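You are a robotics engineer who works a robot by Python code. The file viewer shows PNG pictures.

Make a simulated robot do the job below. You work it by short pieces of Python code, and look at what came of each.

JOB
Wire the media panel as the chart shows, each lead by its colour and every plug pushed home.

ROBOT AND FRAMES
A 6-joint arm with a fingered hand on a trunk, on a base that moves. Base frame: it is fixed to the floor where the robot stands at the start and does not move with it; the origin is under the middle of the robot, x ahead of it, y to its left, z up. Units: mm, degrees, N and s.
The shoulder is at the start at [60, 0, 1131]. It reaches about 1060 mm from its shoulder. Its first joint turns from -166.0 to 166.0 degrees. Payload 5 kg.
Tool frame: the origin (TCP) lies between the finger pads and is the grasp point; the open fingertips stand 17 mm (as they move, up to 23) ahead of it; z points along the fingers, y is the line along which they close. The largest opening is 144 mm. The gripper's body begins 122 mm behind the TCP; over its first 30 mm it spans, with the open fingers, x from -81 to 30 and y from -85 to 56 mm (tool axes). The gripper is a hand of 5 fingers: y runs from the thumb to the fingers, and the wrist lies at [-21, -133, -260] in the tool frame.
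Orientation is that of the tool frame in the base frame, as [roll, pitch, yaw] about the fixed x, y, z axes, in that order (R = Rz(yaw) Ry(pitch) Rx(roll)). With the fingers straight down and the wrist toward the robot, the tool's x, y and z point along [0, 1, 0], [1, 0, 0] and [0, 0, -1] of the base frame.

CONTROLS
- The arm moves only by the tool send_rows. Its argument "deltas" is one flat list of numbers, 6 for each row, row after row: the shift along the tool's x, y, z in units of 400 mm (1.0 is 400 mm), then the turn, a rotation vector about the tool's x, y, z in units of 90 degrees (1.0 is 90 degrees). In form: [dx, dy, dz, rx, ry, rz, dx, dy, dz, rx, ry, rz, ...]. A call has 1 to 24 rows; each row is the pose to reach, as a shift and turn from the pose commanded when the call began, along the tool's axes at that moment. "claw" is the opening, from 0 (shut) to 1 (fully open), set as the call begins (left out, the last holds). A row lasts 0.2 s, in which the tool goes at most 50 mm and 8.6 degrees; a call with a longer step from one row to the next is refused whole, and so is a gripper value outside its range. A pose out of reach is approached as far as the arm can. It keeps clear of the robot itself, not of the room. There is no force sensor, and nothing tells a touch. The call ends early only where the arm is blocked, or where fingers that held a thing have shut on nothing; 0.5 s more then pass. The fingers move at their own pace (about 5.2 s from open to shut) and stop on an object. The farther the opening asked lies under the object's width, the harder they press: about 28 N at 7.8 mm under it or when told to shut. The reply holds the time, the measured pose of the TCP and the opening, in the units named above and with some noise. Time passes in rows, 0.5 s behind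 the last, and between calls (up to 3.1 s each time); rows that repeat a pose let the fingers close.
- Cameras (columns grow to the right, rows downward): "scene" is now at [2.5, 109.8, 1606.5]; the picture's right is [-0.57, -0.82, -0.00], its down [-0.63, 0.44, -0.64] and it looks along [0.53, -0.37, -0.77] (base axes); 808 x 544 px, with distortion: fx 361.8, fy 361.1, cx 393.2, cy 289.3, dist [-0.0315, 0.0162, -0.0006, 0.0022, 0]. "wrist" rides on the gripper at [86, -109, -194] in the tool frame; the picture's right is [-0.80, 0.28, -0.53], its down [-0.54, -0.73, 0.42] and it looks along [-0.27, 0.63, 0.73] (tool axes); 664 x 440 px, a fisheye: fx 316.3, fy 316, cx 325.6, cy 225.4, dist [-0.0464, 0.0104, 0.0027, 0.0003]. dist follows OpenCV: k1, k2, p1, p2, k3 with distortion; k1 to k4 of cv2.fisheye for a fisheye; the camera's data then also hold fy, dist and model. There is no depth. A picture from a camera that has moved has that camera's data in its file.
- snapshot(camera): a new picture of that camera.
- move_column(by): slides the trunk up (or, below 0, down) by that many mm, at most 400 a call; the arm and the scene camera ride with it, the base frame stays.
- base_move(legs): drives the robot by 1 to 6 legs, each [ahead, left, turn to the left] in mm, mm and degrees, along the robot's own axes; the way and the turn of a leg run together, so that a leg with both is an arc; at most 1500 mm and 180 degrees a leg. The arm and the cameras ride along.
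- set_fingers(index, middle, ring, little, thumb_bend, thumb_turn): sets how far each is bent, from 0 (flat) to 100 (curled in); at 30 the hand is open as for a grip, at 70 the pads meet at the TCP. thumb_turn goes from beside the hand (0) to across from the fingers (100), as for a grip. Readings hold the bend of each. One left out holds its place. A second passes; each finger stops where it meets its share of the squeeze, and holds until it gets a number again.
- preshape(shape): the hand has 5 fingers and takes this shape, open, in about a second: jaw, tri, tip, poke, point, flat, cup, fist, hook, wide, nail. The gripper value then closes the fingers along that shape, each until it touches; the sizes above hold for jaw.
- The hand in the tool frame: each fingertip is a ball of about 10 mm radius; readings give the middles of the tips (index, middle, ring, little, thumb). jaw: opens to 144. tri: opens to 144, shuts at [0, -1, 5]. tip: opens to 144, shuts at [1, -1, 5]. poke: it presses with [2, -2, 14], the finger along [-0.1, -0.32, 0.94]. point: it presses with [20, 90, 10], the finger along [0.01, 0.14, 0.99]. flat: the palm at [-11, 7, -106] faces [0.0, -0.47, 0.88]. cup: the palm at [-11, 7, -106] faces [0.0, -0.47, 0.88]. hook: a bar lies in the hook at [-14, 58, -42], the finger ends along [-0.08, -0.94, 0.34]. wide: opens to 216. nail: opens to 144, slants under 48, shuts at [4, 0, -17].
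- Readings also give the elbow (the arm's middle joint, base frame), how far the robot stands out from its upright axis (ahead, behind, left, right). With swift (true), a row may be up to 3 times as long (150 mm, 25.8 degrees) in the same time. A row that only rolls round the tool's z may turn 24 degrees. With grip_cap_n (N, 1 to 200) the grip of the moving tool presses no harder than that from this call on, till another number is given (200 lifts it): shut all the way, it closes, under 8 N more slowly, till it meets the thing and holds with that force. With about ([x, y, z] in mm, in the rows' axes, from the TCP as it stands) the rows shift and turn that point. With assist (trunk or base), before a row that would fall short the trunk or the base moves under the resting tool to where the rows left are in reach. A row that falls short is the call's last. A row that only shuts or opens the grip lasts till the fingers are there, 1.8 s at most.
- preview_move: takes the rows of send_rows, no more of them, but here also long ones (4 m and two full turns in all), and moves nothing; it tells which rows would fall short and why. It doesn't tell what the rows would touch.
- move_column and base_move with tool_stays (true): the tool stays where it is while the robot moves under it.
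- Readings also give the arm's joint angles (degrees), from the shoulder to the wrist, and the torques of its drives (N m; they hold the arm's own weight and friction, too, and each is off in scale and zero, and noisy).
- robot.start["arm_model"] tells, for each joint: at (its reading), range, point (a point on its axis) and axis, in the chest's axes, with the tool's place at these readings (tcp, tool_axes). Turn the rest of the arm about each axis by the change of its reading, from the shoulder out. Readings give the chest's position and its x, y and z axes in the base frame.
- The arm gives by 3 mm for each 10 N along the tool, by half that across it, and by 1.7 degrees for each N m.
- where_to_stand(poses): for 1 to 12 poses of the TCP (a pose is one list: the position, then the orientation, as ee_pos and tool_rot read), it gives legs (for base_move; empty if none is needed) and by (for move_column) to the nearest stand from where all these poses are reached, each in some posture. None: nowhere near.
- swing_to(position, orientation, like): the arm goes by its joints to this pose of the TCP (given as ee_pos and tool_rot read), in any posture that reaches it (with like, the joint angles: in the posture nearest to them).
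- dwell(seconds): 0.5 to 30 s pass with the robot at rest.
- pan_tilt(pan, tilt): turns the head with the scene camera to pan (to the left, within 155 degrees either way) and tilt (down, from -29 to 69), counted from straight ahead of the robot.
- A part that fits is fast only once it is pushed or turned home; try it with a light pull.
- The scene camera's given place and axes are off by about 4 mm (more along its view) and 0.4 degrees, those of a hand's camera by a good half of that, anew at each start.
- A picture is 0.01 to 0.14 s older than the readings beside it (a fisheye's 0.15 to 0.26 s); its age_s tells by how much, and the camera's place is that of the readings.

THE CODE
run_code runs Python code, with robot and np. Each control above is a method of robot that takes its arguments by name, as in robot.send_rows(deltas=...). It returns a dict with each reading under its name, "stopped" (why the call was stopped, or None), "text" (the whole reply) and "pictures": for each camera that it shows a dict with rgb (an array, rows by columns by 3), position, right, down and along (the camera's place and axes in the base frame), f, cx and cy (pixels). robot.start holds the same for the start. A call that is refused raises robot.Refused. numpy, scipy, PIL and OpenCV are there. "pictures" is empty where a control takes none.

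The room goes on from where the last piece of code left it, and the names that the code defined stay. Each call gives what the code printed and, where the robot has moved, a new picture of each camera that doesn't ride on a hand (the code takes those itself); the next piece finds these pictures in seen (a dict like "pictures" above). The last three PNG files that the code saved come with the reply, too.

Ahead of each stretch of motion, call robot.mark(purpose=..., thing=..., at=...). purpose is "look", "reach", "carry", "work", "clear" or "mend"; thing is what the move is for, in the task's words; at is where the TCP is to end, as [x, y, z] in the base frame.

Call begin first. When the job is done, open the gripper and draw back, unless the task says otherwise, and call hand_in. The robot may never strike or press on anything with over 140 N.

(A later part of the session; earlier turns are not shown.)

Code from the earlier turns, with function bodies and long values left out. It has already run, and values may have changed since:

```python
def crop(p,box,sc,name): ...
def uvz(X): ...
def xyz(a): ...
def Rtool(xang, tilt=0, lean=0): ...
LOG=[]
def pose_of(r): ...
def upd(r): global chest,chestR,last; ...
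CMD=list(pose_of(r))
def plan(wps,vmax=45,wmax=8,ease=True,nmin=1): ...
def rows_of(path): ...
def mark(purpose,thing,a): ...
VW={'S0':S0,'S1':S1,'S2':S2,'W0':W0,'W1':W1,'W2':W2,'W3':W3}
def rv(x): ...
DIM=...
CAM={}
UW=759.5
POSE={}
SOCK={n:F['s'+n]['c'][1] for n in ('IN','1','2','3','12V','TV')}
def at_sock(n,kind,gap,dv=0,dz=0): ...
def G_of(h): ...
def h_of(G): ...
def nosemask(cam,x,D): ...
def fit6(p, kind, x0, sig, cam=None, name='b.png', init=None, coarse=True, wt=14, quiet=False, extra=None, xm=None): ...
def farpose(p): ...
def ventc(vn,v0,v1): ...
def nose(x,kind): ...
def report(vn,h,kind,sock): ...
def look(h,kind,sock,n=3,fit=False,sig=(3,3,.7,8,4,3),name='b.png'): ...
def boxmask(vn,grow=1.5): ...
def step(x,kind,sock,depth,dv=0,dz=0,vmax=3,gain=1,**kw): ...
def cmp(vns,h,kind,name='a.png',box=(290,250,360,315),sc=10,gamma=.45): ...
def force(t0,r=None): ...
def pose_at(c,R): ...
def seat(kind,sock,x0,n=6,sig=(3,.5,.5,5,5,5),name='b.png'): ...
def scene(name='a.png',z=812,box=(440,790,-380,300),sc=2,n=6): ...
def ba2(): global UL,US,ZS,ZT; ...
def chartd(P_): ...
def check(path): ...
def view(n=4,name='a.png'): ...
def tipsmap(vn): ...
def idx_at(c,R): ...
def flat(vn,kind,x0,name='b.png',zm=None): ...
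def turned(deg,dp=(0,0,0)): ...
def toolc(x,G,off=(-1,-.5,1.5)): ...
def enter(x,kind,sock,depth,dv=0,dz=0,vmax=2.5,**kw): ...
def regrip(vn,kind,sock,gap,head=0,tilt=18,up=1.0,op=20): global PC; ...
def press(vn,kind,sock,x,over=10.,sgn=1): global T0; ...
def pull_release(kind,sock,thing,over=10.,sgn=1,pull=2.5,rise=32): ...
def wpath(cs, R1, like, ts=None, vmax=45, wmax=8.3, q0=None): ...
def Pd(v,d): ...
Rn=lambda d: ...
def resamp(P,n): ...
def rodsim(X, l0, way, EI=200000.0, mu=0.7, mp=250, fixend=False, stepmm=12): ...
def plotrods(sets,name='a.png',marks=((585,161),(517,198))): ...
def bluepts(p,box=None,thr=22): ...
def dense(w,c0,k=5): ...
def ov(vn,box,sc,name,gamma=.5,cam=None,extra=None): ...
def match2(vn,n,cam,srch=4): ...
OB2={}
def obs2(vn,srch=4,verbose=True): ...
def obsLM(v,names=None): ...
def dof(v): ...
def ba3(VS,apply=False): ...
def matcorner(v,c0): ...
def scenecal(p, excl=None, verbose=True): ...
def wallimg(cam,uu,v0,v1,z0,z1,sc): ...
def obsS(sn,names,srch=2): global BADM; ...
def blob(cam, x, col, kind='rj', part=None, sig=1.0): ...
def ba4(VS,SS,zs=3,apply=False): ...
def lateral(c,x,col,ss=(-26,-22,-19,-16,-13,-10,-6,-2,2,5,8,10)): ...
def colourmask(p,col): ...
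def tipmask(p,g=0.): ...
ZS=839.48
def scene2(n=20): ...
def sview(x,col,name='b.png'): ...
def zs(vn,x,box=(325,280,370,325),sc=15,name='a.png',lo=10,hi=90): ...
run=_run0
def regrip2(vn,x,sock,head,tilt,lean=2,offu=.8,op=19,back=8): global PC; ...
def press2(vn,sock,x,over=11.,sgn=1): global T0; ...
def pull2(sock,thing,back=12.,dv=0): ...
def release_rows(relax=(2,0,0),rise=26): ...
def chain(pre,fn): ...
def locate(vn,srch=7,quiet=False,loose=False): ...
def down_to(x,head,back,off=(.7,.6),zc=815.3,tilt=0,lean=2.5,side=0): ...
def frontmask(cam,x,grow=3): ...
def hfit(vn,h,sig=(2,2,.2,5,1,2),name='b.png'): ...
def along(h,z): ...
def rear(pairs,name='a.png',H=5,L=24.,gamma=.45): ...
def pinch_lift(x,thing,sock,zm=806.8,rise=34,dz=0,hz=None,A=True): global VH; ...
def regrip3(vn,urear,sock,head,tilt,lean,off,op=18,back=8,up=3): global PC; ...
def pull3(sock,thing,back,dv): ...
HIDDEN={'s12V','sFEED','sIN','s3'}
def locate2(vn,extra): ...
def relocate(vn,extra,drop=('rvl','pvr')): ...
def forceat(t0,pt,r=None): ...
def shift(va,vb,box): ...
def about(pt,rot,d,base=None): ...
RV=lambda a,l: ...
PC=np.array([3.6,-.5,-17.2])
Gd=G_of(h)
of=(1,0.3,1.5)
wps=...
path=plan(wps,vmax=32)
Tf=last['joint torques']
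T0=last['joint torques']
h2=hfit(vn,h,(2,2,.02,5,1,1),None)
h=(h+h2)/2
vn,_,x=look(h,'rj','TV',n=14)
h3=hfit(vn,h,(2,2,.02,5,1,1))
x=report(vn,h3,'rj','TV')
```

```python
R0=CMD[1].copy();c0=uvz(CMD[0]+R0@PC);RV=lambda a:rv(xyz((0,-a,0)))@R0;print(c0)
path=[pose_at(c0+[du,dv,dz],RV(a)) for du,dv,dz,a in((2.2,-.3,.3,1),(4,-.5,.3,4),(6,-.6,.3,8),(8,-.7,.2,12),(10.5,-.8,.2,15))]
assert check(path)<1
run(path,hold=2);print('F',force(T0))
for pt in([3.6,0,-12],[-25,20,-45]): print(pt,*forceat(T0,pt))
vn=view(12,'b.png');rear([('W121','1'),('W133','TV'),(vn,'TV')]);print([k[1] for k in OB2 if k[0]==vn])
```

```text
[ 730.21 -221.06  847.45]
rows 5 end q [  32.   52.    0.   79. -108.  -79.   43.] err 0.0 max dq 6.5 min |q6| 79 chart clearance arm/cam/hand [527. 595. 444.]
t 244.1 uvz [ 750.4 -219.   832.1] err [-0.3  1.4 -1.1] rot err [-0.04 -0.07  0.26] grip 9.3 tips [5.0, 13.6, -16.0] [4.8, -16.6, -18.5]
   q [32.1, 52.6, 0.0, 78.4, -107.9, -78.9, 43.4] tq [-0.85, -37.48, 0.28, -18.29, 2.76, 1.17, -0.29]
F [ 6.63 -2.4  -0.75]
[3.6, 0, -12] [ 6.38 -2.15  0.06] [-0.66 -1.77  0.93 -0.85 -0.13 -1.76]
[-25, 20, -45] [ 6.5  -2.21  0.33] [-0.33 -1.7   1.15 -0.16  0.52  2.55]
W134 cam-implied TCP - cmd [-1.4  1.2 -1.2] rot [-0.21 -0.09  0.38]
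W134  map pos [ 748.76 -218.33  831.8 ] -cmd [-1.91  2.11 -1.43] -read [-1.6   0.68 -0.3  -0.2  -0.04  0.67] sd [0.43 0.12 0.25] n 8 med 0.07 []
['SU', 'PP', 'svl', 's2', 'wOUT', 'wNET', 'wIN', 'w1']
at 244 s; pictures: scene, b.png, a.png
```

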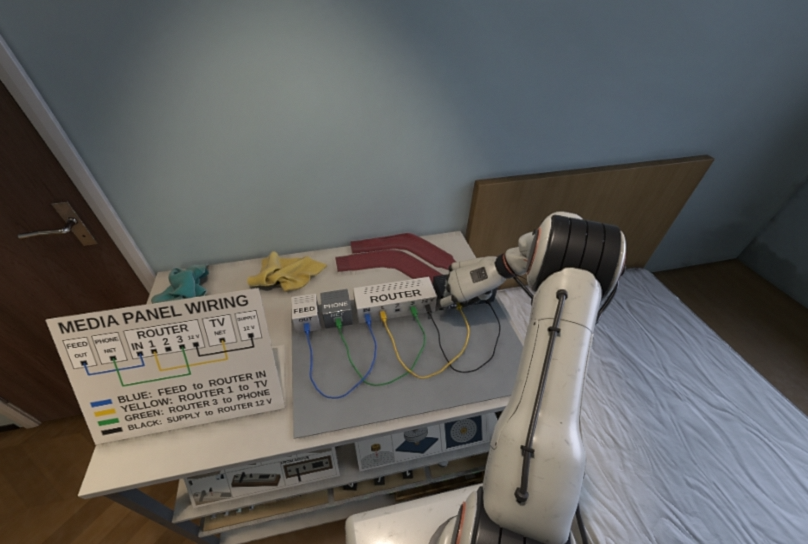

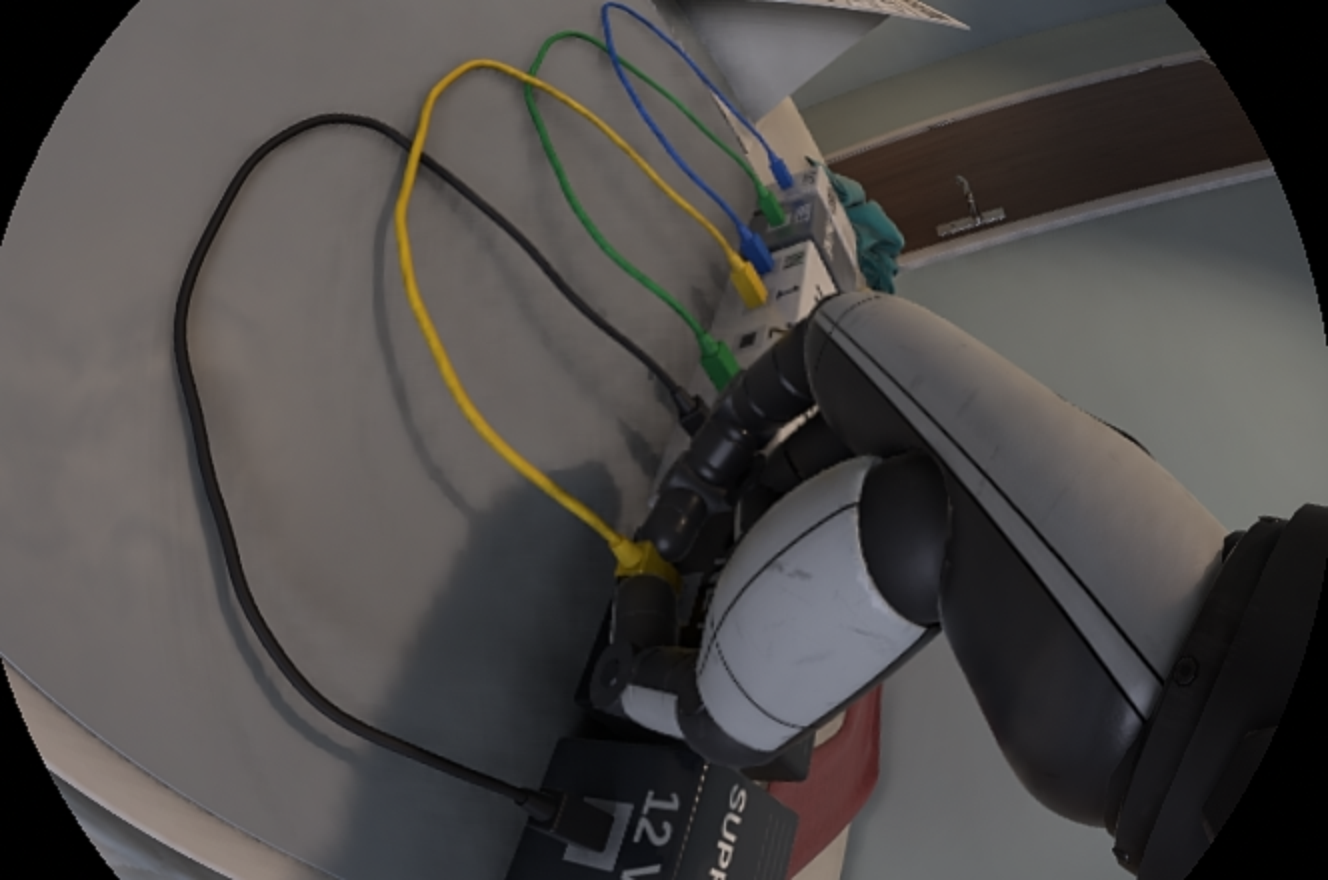

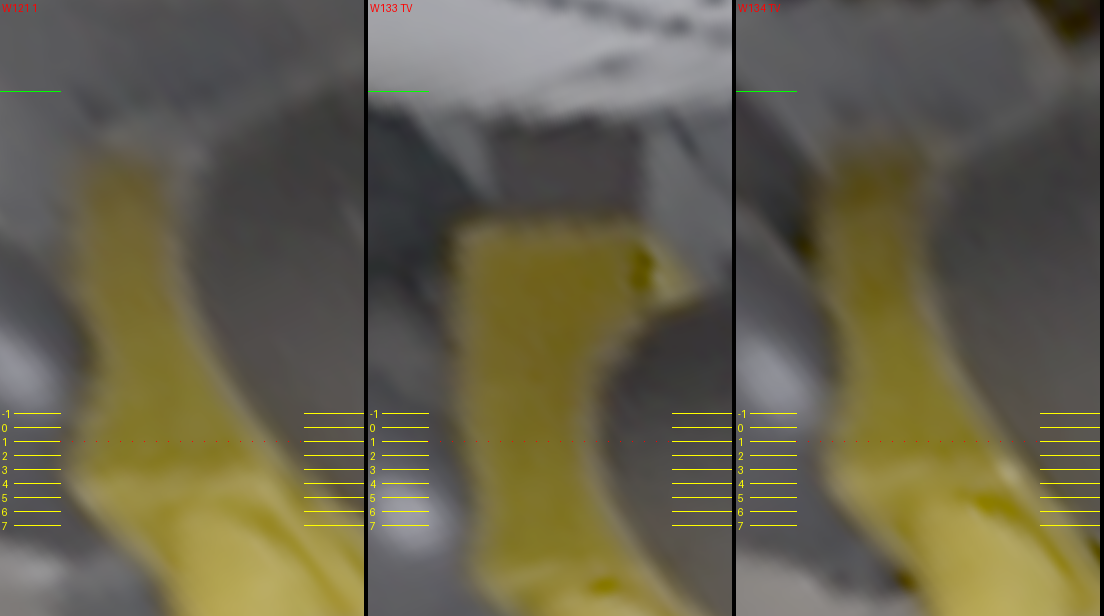

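```python
x=np.array([UW-3.6-12.15,SOCK['TV'],ZS,0,0,0])
mark('work','yellow lead, right plug: press home in the TV socket',pose_at((UW-24.3-8,SOCK['TV'],ZS+.7),Rtool(180,-22,2))[0])
vn,x=regrip2(vn,x,'TV',180,-22,2,offu=0.)
vn=view(14,'c.png');x=fit6(VW[vn],'rj',np.array([743.5,SOCK['TV'],ZS,0,0,0]),(2,.5,.7,4,5,3),cam=CAM[vn],xm=boxmask(vn),name='b.png');print('GAP',UW-x[0]-12.15)
rear([('W123','1'),(vn,'TV')]);print([k[1] for k in OB2 if k[0]==vn]);print(tipsmap(vn))
```

```text
t 245.8 uvz [ 735.4 -218.5  826.2] err [ 1.6  1.1 -0.9] rot err [ 0.17 -0.13  0.21] grip 18.9 tips [3.6, 19.6, -15.5] [3.9, -21.2, -17.2]
   q [32.5, 50.6, 0.0, 82.9, -108.3, -75.7, 42.0] tq [-1.31, -34.93, 0.17, -14.18, 1.65, -0.49, 0.01]
W135 cam-implied TCP - cmd [ 1.1  2.3 -2.1] rot [ 0.02 -0.08  0.41]
W135  map pos [ 734.16 -218.47  825.71] -cmd [ 0.37  1.14 -1.41] -read [-1.2   0.05 -0.49 -0.16 -0.09  0.79] sd [0.5  0.1  0.29] n 8 med 0.04 []
fit [ 743.45 -219.31  839.08   -1.24   -1.89   -0.96] sd [0.5  0.32 0.4  1.08 1.39 1.68] rms 2.56
  GAP 3.90
tips in plug frame [[-18.9, 19.5, 0.1], [-18.9, -21.3, -0.7]]
W136 cam-implied TCP - cmd [ 1.1  2.3 -2.1] rot [ 0.02 -0.08  0.41]
W136  map pos [ 734.16 -218.47  825.71] -cmd [ 0.37  1.14 -1.41] -read [-1.21  0.05 -0.49 -0.16 -0.09  0.79] sd [0.5  0.1  0.29] n 8 med 0.05 []
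fit [ 743.36 -219.41  839.15   -1.45   -2.06   -0.82] sd [0.52 0.33 0.4  1.1  1.44 1.65] rms 2.52
GAP 3.9903781217305774
['tvr', 'SU', 'PP', 'svl', 'wOUT', 'wNET', 'wIN', 'w1']
[[ 724.97 -199.41  839.47]
 [ 724.09 -240.23  839.33]]
at 246 s; pictures: scene, c.png, b.png, a.png
```

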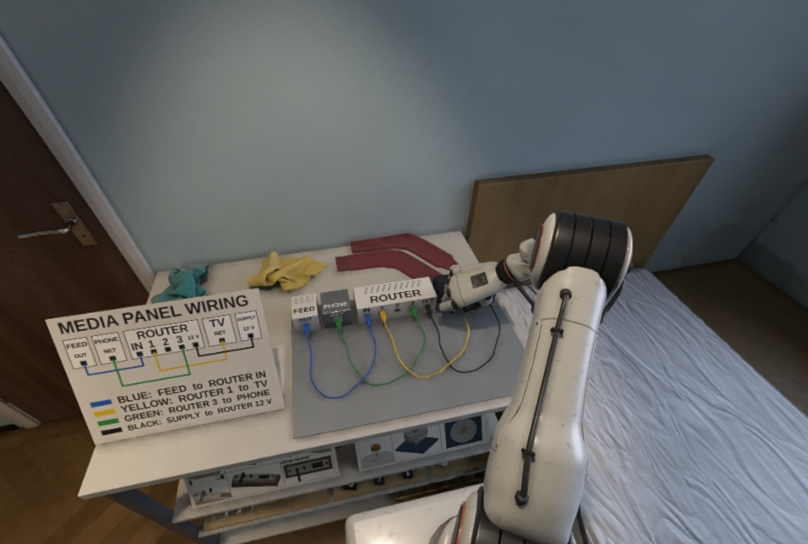

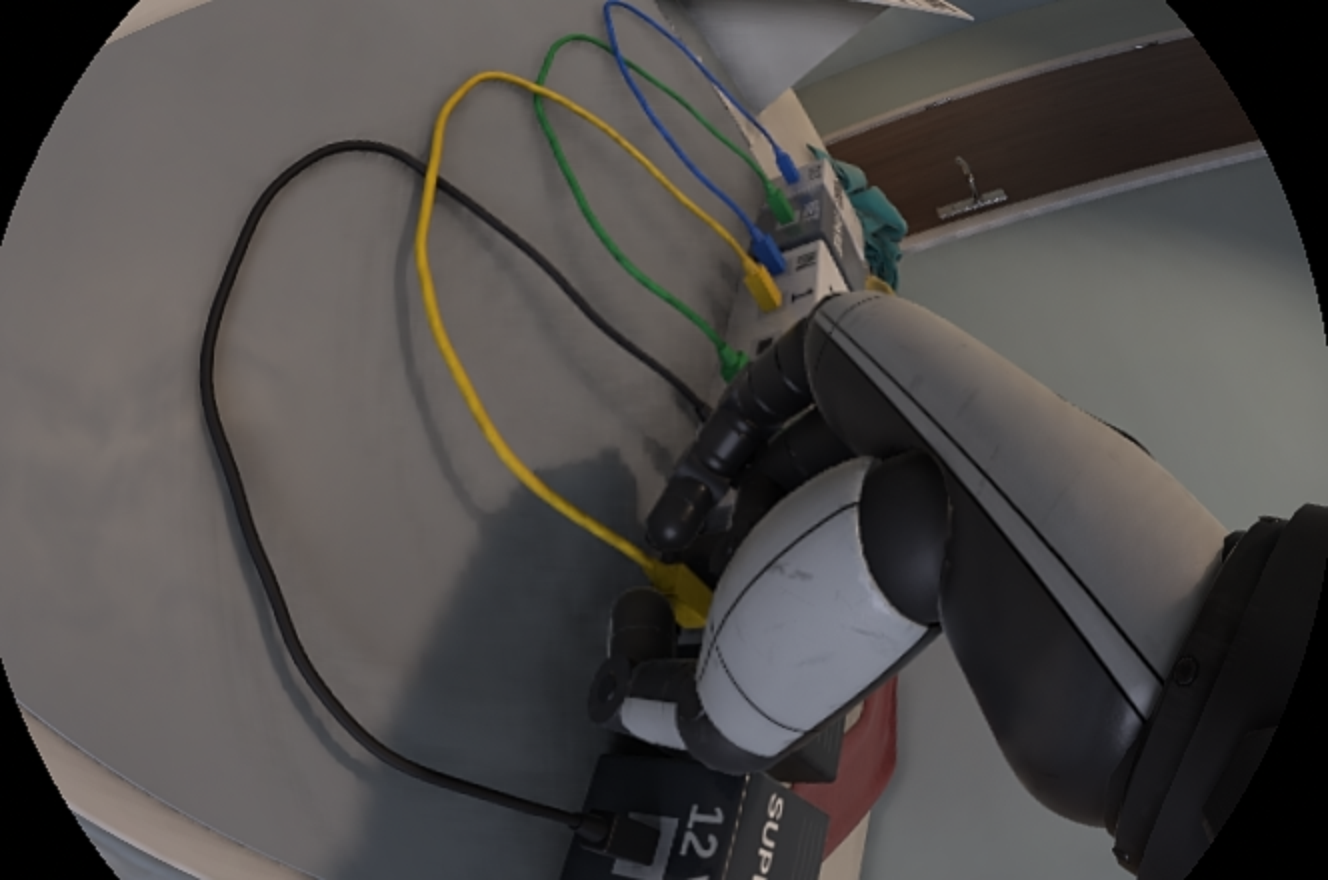

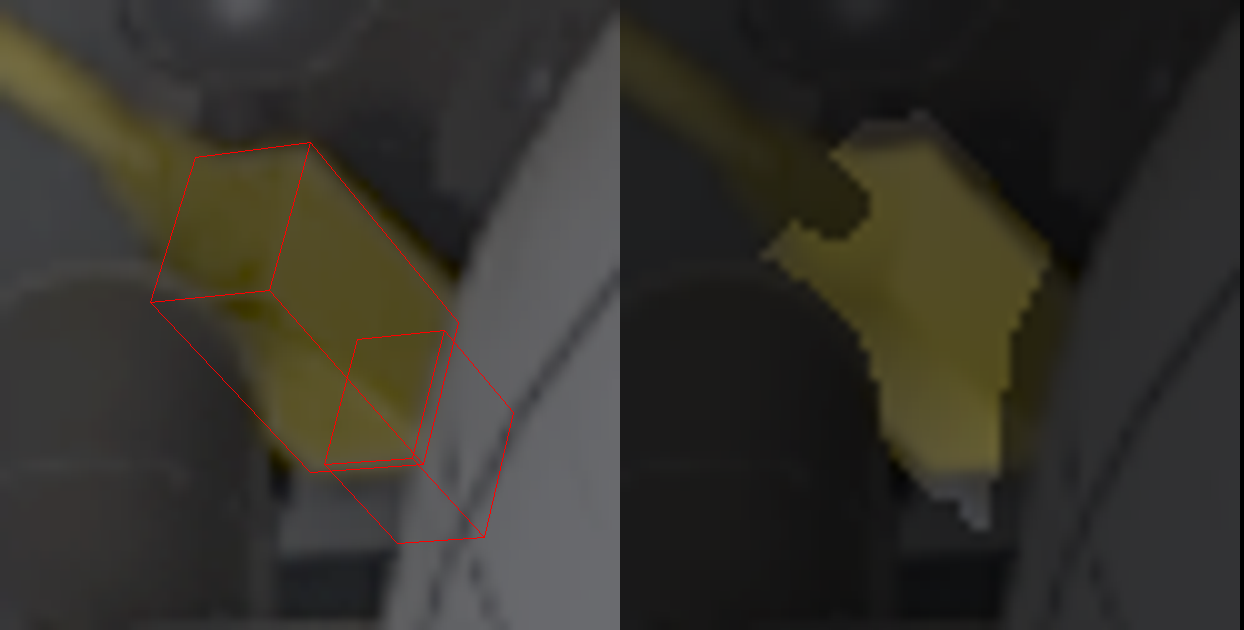

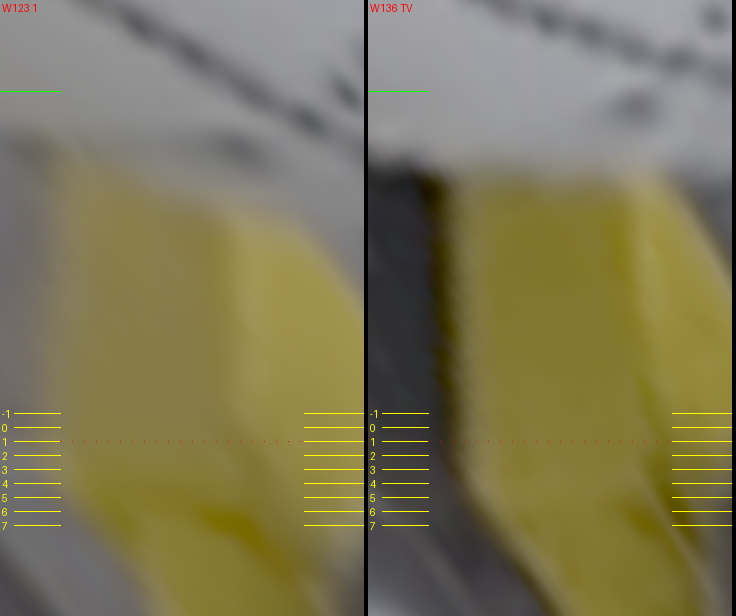

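```python
x=np.array([743.4,SOCK['TV'],ZS+.7,0,0,0])
vn,x=press2(vn,'TV',x,over=11.5,sgn=-.5)
for pt in([3.6,0,-17],[-25,20,-45]): print(pt,*forceat(T0,pt))
vn=view(16,None);rear([('W125','1'),('W136','TV'),(vn,'TV')]);print(tipsmap(vn))
zs(vn,at_sock('TV','rj',.5-DIM['rj']['nl']),box=(315,268,365,328),sc=12,name='b.png',lo=5,hi=80)
```

```text
adjust [-1.28  0.57  0.9 ]
t 246.7 uvz [ 733.7 -218.3  826.8] err [ 1.2  0.8 -1.2] rot err [ 0.17 -0.13  0.21] grip 6.0 tips [5.0, 11.7, -15.2] [2.5, -15.4, -18.0]
   q [32.6, 50.4, 0.0, 83.2, -108.3, -75.7, 41.9] tq [-1.37, -34.18, 0.03, -14.68, 1.89, -0.39, -0.09]
F [ 1.17 -0.03 -0.62]
t 248.3 uvz [ 742.1 -217.2  826.3] err [-4.8  2.7 -1.7] rot err [-0.01 -0.12  0.13] grip 3.4 tips [7.9, 9.0, -17.4] [4.7, -12.5, -18.8]
   q [32.0, 51.4, 0.0, 81.4, -108.4, -75.5, 42.8] tq [-5.98, -40.54, 0.42, -22.45, 5.64, 2.51, -0.86]
F [19.45  1.45  1.26]
W137 cam-implied TCP - cmd [-5.3  2.7 -2.2] rot [-0.21 -0.29  0.33]
W137  map pos [ 738.95 -217.74  825.54] -cmd [-8.01  2.23 -2.47] -read [-3.16 -0.51 -0.76 -0.28 -0.16  0.39] sd [0.41 0.1  0.23] n 8 med 0.05 []
fit [ 747.25 -218.69  839.68   -1.38   -1.1    -1.9 ] sd [0.74 0.25 0.26 2.11 2.18 1.9 ] rms 2.41
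  GAP 0.10
tips in plug frame [[-22.3, 9.1, -0.8], [-19.6, -12.5, 0.3]]
[3.6, 0, -17] [20.1   1.33  1.36] [ 0.    0.02 -0.02  0.08  0.26  0.65]
[-25, 20, -45] [19.5   2.    3.32] [ 0.09 -0.37  0.6   0.94  0.05 10.51]
W138 cam-implied TCP - cmd [-5.3  2.7 -2.2] rot [-0.21 -0.29  0.33]
W138  map pos [ 738.98 -217.73  825.52] -cmd [-7.98  2.23 -2.49] -read [-3.14 -0.51 -0.78 -0.28 -0.2   0.39] sd [0.4  0.09 0.23] n 8 med 0.05 []
[[ 725.14 -209.09  838.94]
 [ 727.43 -230.68  840.71]]
at 248 s; pictures: scene, a.png, b.png
```

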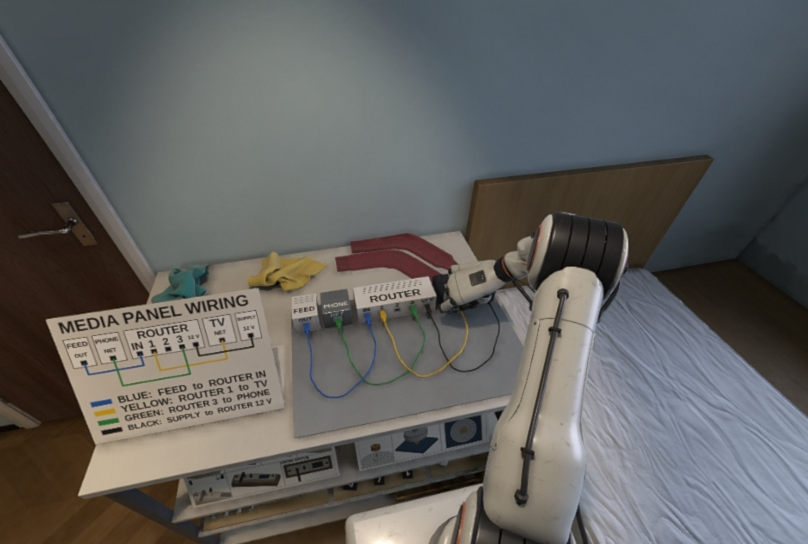

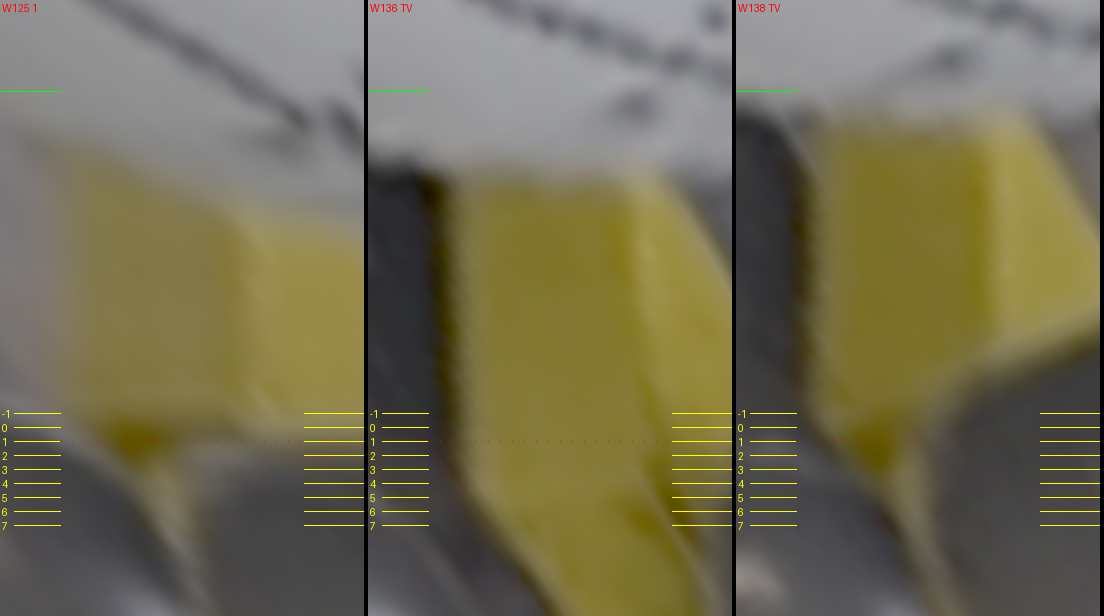

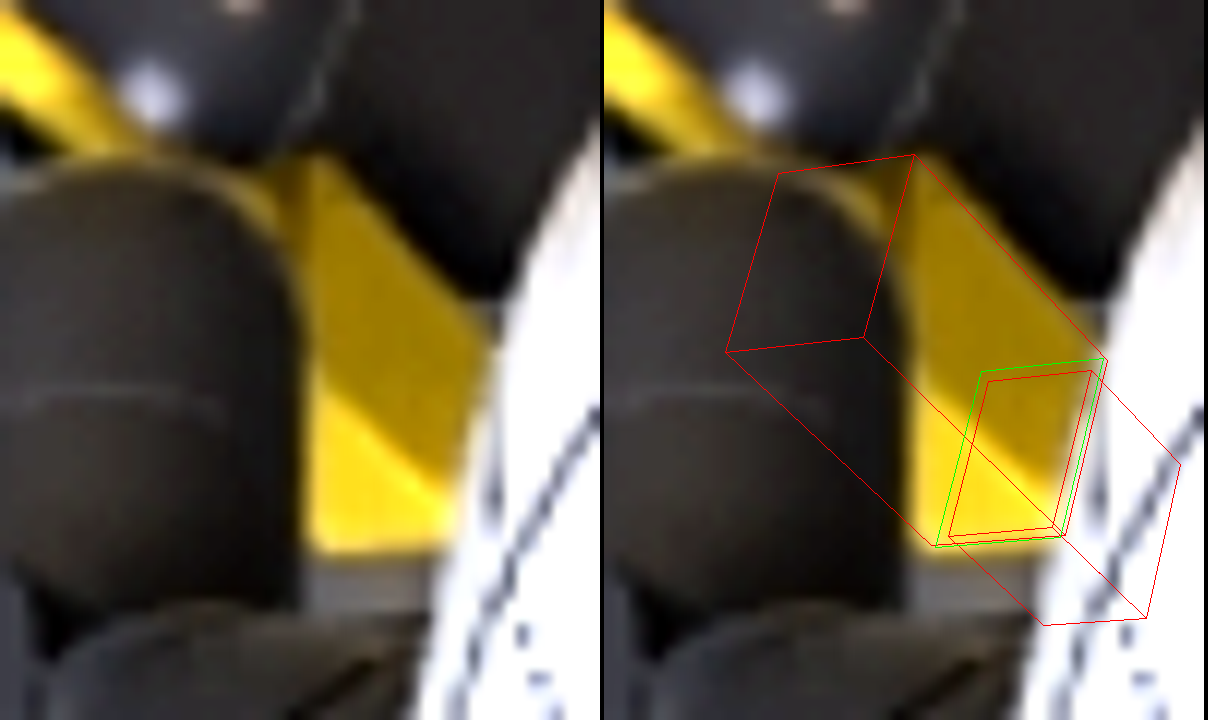

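```python
vn=pull3('TV','yellow lead, right plug in the TV socket',13.5,.9)
rear([('W138','TV'),(vn,'TV'),(vn,'1'),(vn,'IN')]);print(tipsmap(vn))
zs(vn,at_sock('TV','rj',.5-DIM['rj']['nl']),box=(315,268,365,328),sc=12,name='b.png',lo=5,hi=80)
rear([('W132','SUP'),('W134','SUP'),(vn,'SUP'),('W134','12V')],'c.png',H=6,gamma=.35)
```

```text
t 249.5 uvz [ 737.8 -217.   827.2] err [ 4.4  2.  -0.8] rot err [-0.19  0.08 -0.14] grip 0.8 tips [5.2, 8.4, -15.9] [2.6, -12.1, -19.6]
   q [32.3, 50.5, 0.0, 82.7, -108.4, -75.2, 42.3] tq [-0.86, -35.52, 0.06, -14.1, 1.25, -1.32, 0.12]
F [-3.56  0.23  3.2 ]
W139 cam-implied TCP - cmd [ 4.3  0.6 -1.9] rot [-0.24 -0.18  0.13]
W139  map pos [ 736.52 -217.51  826.82] -cmd [ 3.06  1.56 -1.19] -read [-1.29 -0.48 -0.38 -0.07 -0.46  0.48] sd [0.35 0.09 0.22] n 9 med 0.05 ['tvr']
[[ 725.76 -209.44  839.84]
 [ 726.55 -230.09  843.54]]
at 249 s; pictures: scene, a.png, b.png, c.png
```

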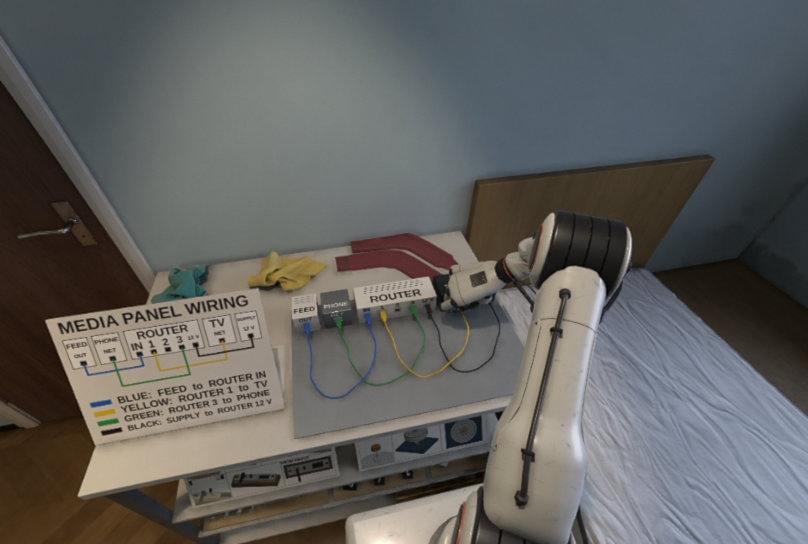

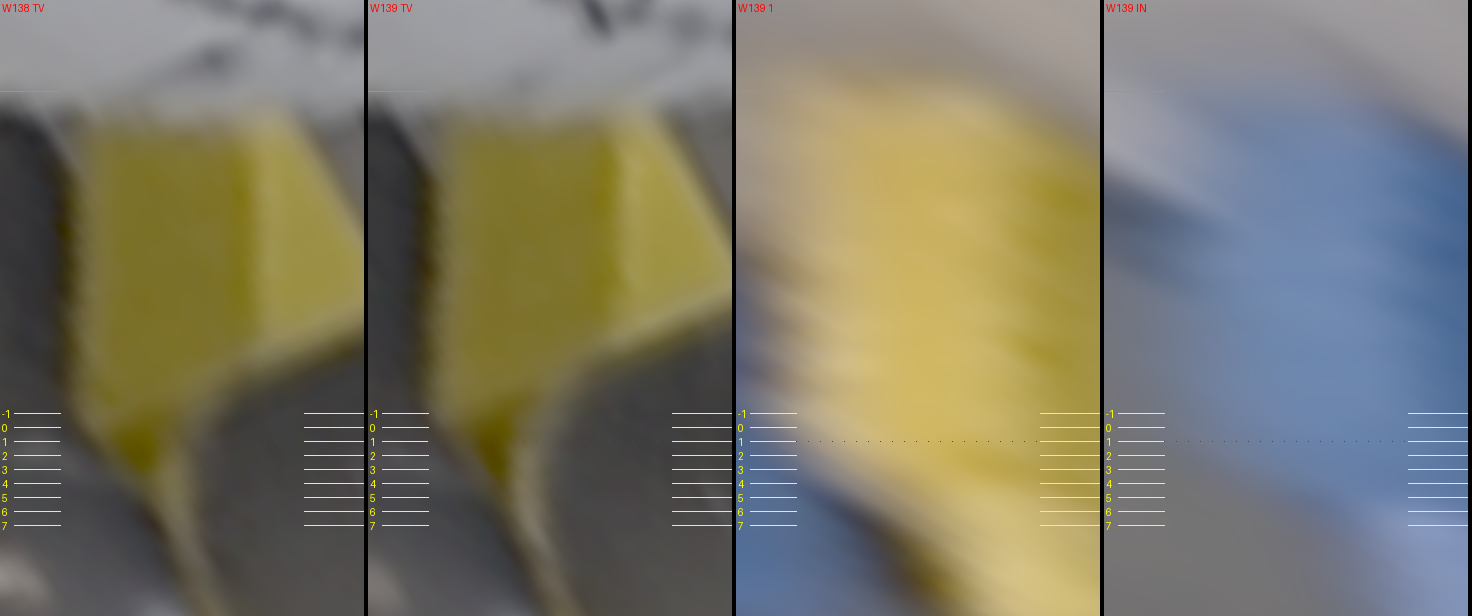

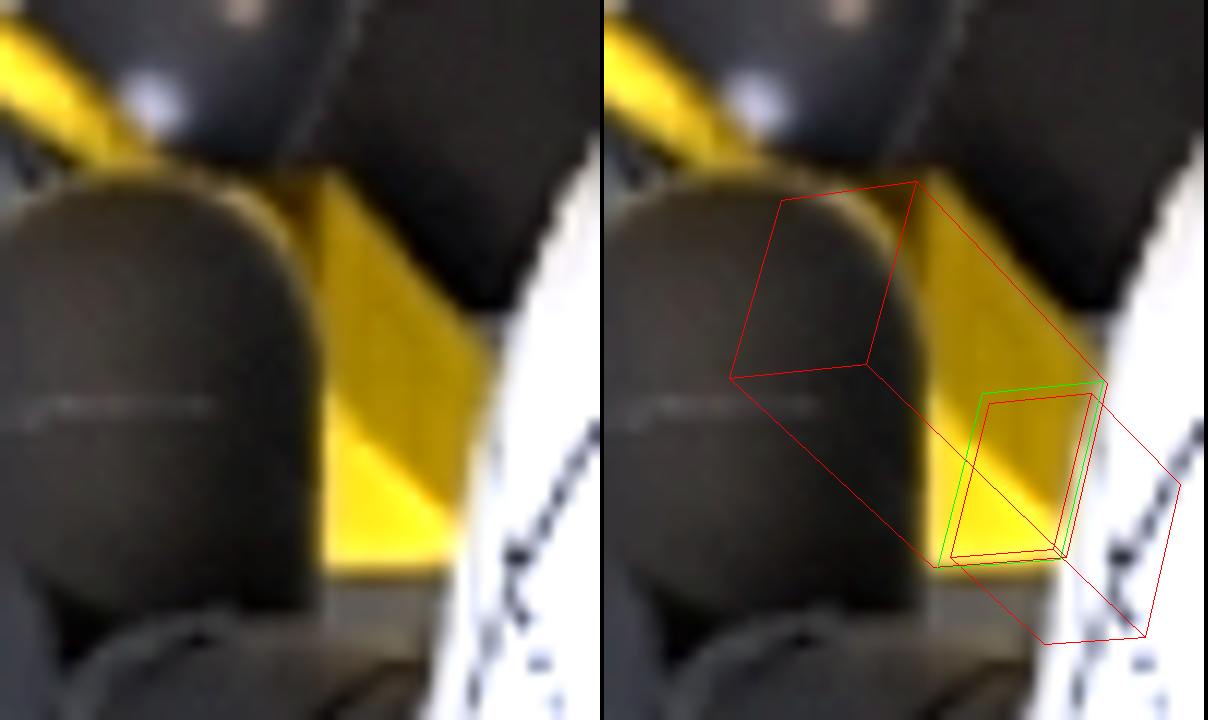

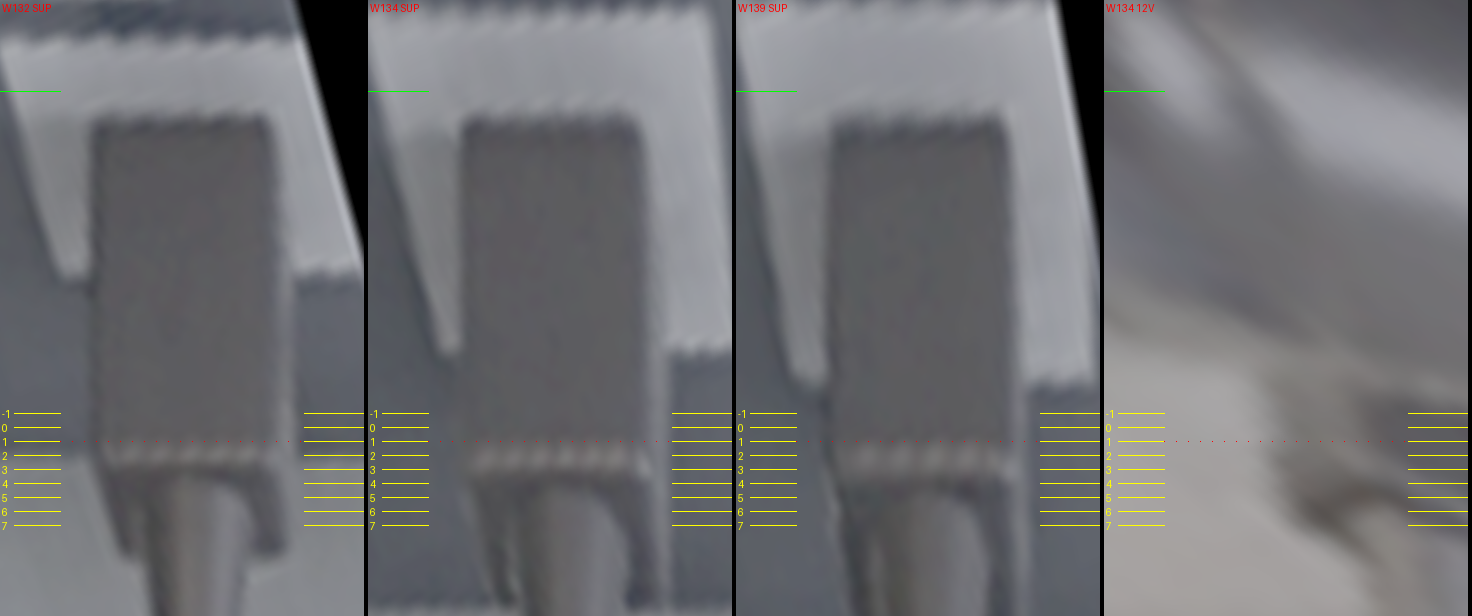

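```python
for k,p in VW.items():
    if k.startswith('W') and k[1:].isdigit() and 15<=int(k[1:])<=54:
        t=np.array(p['tips']);print(k,uvz(p['cmd'][0]).round(1),uvz(POSE[k][0]).round(1) if k in POSE else None,round(t[0,1]-t[4,1],1),k in CAM)
for i,(c_,R_,r) in enumerate(LOG):
    c=uvz(c_)
    if c[0]>700 and (abs(c[1]+313)<12 or abs(c[1]+136)<8): print(i,c.round(1),(uvz(pose_of(r)[0])-c).round(1),r['joint torques'])
```

```text
W15 [ 683.7 -284.2  804.7] [ 684.7 -281.9  803.9] 42.3 True
W16 [ 684.  -285.7  802.5] [ 684.8 -284.6  801.7] 31.6 True
W17 [ 684.  -285.7  799.5] [ 683.9 -284.2  800.4] 40.6 True
W18 [ 684.  -285.7  799.5] [ 684.1 -284.6  799.8] 32.6 True
W19 [ 680.  -285.7  829.5] [ 679.6 -284.5  829.8] 30.9 True
W20 [ 712.3 -315.8  825.3] [ 711.9 -314.1  823.7] 30.1 True
W21 [ 727.2 -315.7  827.1] [ 724.2 -314.1  824.3] 30.1 True
W22 [ 732.  -316.3  828.2] [ 731.3 -314.8  825.8] 30.1 True
W23 [ 737.5 -316.3  827.9] [ 735.  -314.8  826. ] 29.4 True
W24 [ 744.5 -316.3  827.9] [ 742.7 -314.4  827.2] 30.1 True
W25 [ 744.5 -316.3  827.9] [ 742.7 -314.4  827.2] 30.1 True
W26 [ 727.2 -316.8  823.2] [ 727.6 -315.1  822.5] 41.8 True
W27 [ 733.2 -316.8  822.7] [ 729.7 -317.4  821.3] 26.3 True
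W28 [ 738.2 -316.8  822.7] [ 733.7 -316.8  821.5] 28.5 True
W29 [ 727.7 -316.8  823.7] [ 727.1 -315.7  822.4] 23.2 True
W30 [ 737.7 -316.8  823.7] [ 728.3 -317.9  822.2] 21.7 True
W31 [ 725.4 -316.8  823.7] [ 727.1 -315.5  823.5] 20.9 True
W32 [ 721.4 -316.8  848.7] [ 722.5 -314.5  846.7] 43.7 True
W33 [705.1  11.8 820.5] [705.5  14.1 819.2] 43.7 True
W34 [646.6  36.8 803.5] [649.5  35.5 803. ] 43.7 True
W35 [706.5  86.8 817.6] [709.1  87.6 816.1] 44.4 True
W36 [661.6  98.7 804.1] [663.9  98.7 803.1] 44.4 True
W37 [678.2 108.8 801.3] [679.4 108.3 800.2] 44.4 True
W38 [678.4 108.8 799. ] [680.3 108.5 799.4] 43.9 True
W39 [678.4 108.8 799. ] [680.3 108.6 799.5] 33.0 True
W40 [678.4 108.8 831. ] [679.7 108.7 826.2] 30.1 True
W41 [ 713.2 -138.9  826.1] [ 715.2 -137.6  824.8] 29.5 True
W42 [ 727.6 -138.9  825.9] [ 729.3 -137.6  825.8] 29.5 True
W43 [ 732.4 -138.9  824.7] [ 732.  -137.9  823.6] 29.5 True
W44 [ 734.9 -138.6  825.6] [ 733.2 -137.9  824.4] 28.5 True
W45 [ 730.4 -138.   826.4] [ 732.6 -138.1  824.7] 30.2 True
W46 [ 728.4 -137.   826.4] [ 730.1 -137.1  825.2] 30.2 True
W47 [ 735.4 -137.4  826.4] [ 733.6 -137.5  825.2] 28.5 True
W48 [ 739.9 -137.1  826.4] [ 738.9 -137.   825.4] 29.2 True
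W49 [ 741.9 -137.2  826.4] [ 739.6 -137.   825.4] 29.0 True
W50 [ 724.8 -136.7  823.7] [ 726.1 -136.2  822.4] 43.8 True
W51 [ 736.9 -134.5  824. ] [ 728.8 -137.   822. ] 23.1 True
W52 [ 724.4 -136.1  824. ] [ 726.9 -136.   822.2] 22.2 True
W53 [ 667.4 -248.5  887.7] [ 670.3 -245.8  886.5] 45.3 True
W54 [ 667.4 -248.5  887.7] [ 670.2 -245.8  886.4] 45.3 True
20 [ 712.3 -315.8  825.3] [-1.3  1.5 -0.5] [-1.36, -34.06, -0.03, -14.71, -1.8, 0.43, -0.06]
21 [ 727.2 -315.7  827.1] [ 0.8  1.6 -2.2] [-1.14, -33.84, 0.1, -14.9, -1.75, 0.48, -0.08]
22 [ 732.  -316.3  828.2] [-0.5  1.  -0.8] [-1.39, -34.67, 0.3, -15.87, -1.98, -0.2, 0.06]
23 [ 737.5 -316.3  827.9] [-2.4  1.5 -1.1] [-3.53, -35.53, 0.04, -18.82, -1.88, -1.54, 0.2]
24 [ 744.5 -316.3  827.9] [-1.3  2.9 -1.3] [-1.35, -36.35, 0.02, -16.34, -2.21, -0.55, 0.15]
25 [ 727.2 -316.8  823.2] [-0.2  1.4 -0.8] [-1.38, -30.8, 0.31, -14.23, -1.25, 1.14, -0.17]
26 [ 726.2 -316.8  822.7] [ 0.   1.8 -0.3] [-0.98, -31.29, 0.19, -13.82, -1.33, 0.89, -0.12]
27 [ 733.2 -316.8  822.7] [-3.3 -0.4 -1.6] [-3.95, -33.81, 0.22, -18.85, -1.98, -0.63, 0.17]
28 [ 738.2 -316.8  822.7] [-3.6  0.5 -0.1] [-2.69, -34.09, 0.13, -20.03, -2.17, -0.32, 0.3]
29 [ 727.7 -316.8  823.7] [ 0.8  1.3 -1. ] [-1.33, -31.45, 0.17, -15.13, -1.35, 0.98, -0.09]
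30 [ 727.7 -316.8  823.7] [ 0.8  1.8 -1.7] [-2.44, -31.68, -0.27, -15.22, -1.41, 0.45, -0.14]
31 [ 737.7 -316.8  823.7] [-8.7 -1.7 -0.4] [-8.11, -35.96, 0.24, -24.94, -2.65, -3.01, 0.31]
32 [ 725.4 -316.8  823.7] [1.6 1.  0.4] [-2.83, -30.75, 0.06, -13.54, -1.16, 0.77, -0.24]
33 [ 721.4 -316.8  848.7] [ 2.5  1.6 -1. ] [-1.68, -30.6, 0.35, -13.5, -1.41, 0.84, -0.1]
42 [ 713.2 -138.9  826.1] [ 2.3  1.6 -0.4] [-1.55, -32.79, 0.13, -13.1, -1.89, 0.9, -0.04]
43 [ 727.6 -138.9  825.9] [ 1.9  1.3 -0.1] [-0.91, -33.02, 0.08, -13.89, -1.84, 0.8, -0.04]
44 [ 732.4 -138.9  824.7] [-0.4  1.6 -0.9] [-1.61, -34.14, 0.36, -14.38, -2.06, 0.22, 0.06]
45 [ 734.9 -138.6  825.6] [0.4 0.8 0. ] [-2.12, -34.82, 0.05, -17.2, -2.43, -0.83, 0.19]
46 [ 730.4 -138.   826.4] [ 1.9  0.8 -1.4] [-0.76, -32.86, -0.25, -14.08, -1.73, 0.92, -0.12]
47 [ 728.4 -137.   826.4] [ 2.1 -0.  -0.3] [-0.98, -33.51, 0.35, -13.82, -1.87, 0.7, -0.01]
48 [ 735.4 -137.4  826.4] [-0.8  0.4 -1.2] [-1.51, -34.85, 0.44, -16.38, -2.42, -0.65, 0.13]
49 [ 739.9 -137.1  826.4] [-0.6  1.8 -0.3] [-1.41, -34.1, 0.44, -17.6, -2.53, -0.9, 0.09]
50 [ 741.9 -137.2  826.4] [-3.2  0.8 -0.7] [-1.88, -35.32, 0.06, -18.04, -2.72, -1.42, 0.27]
51 [ 724.8 -136.7  823.7] [ 1.5  0.8 -1.2] [-1.34, -29.94, 0.26, -12.01, -1.29, 1.41, -0.22]
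52 [ 722.5 -136.1  824. ] [ 1.3  0.9 -1.1] [-1.74, -28.53, 0.6, -12.89, -1.5, 1.34, -0.1]
53 [ 736.9 -134.5  824. ] [-8.1 -3.2 -1.8] [-5.59, -33.69, 0.03, -23.05, -3.86, -2.95, 0.29]
54 [ 724.4 -136.1  824. ] [ 2.1  0.1 -1.9] [-2.63, -28.55, 0.33, -11.92, -1.17, 0.99, -0.31]
55 [ 720.4 -136.1  856. ] [ 0.6  0.7 -0.1] [-1.48, -28.32, 0.01, -12.54, -1.48, 1.26, -0.14]
at 249 s; pictures: none, as the robot has not moved
```

```python
rear([('W26','SUP'),('W28','SUP'),('W30','SUP'),('W32','SUP')],'a.png',H=6,gamma=.35)
rear([('W50','12V'),('W51','12V'),('W52','12V'),('W95','3')],'b.png',H=6,gamma=.35)
rear([('W53','12V'),('W53','SUP'),('W127','12V'),('W130','12V')],'c.png',H=6,gamma=.35)
for k in('W26','W30','W32','W51','W53','W95','W83','W127','W132','W134','W139'): print(k,uvz(CAM[k]['position']))
```

```text
W26 [ 751.65 -205.7  1033.26]
W30 [ 753.31 -209.26 1033.23]
W32 [ 746.55 -205.17 1057.52]
W51 [ 750.69  -20.63 1029.22]
W53 [ 809.03 -238.16 1080.5 ]
W95 [767.17  59.65 997.78]
W83 [ 769.1   155.33 1026.64]
W127 [ 372.35 -241.12 1029.86]
W132 [ 622.48 -336.26 1005.48]
W134 [ 598.08 -339.25  971.96]
W139 [ 581.56 -329.62  969.61]
at 249 s; pictures: a.png, b.png, c.png
```

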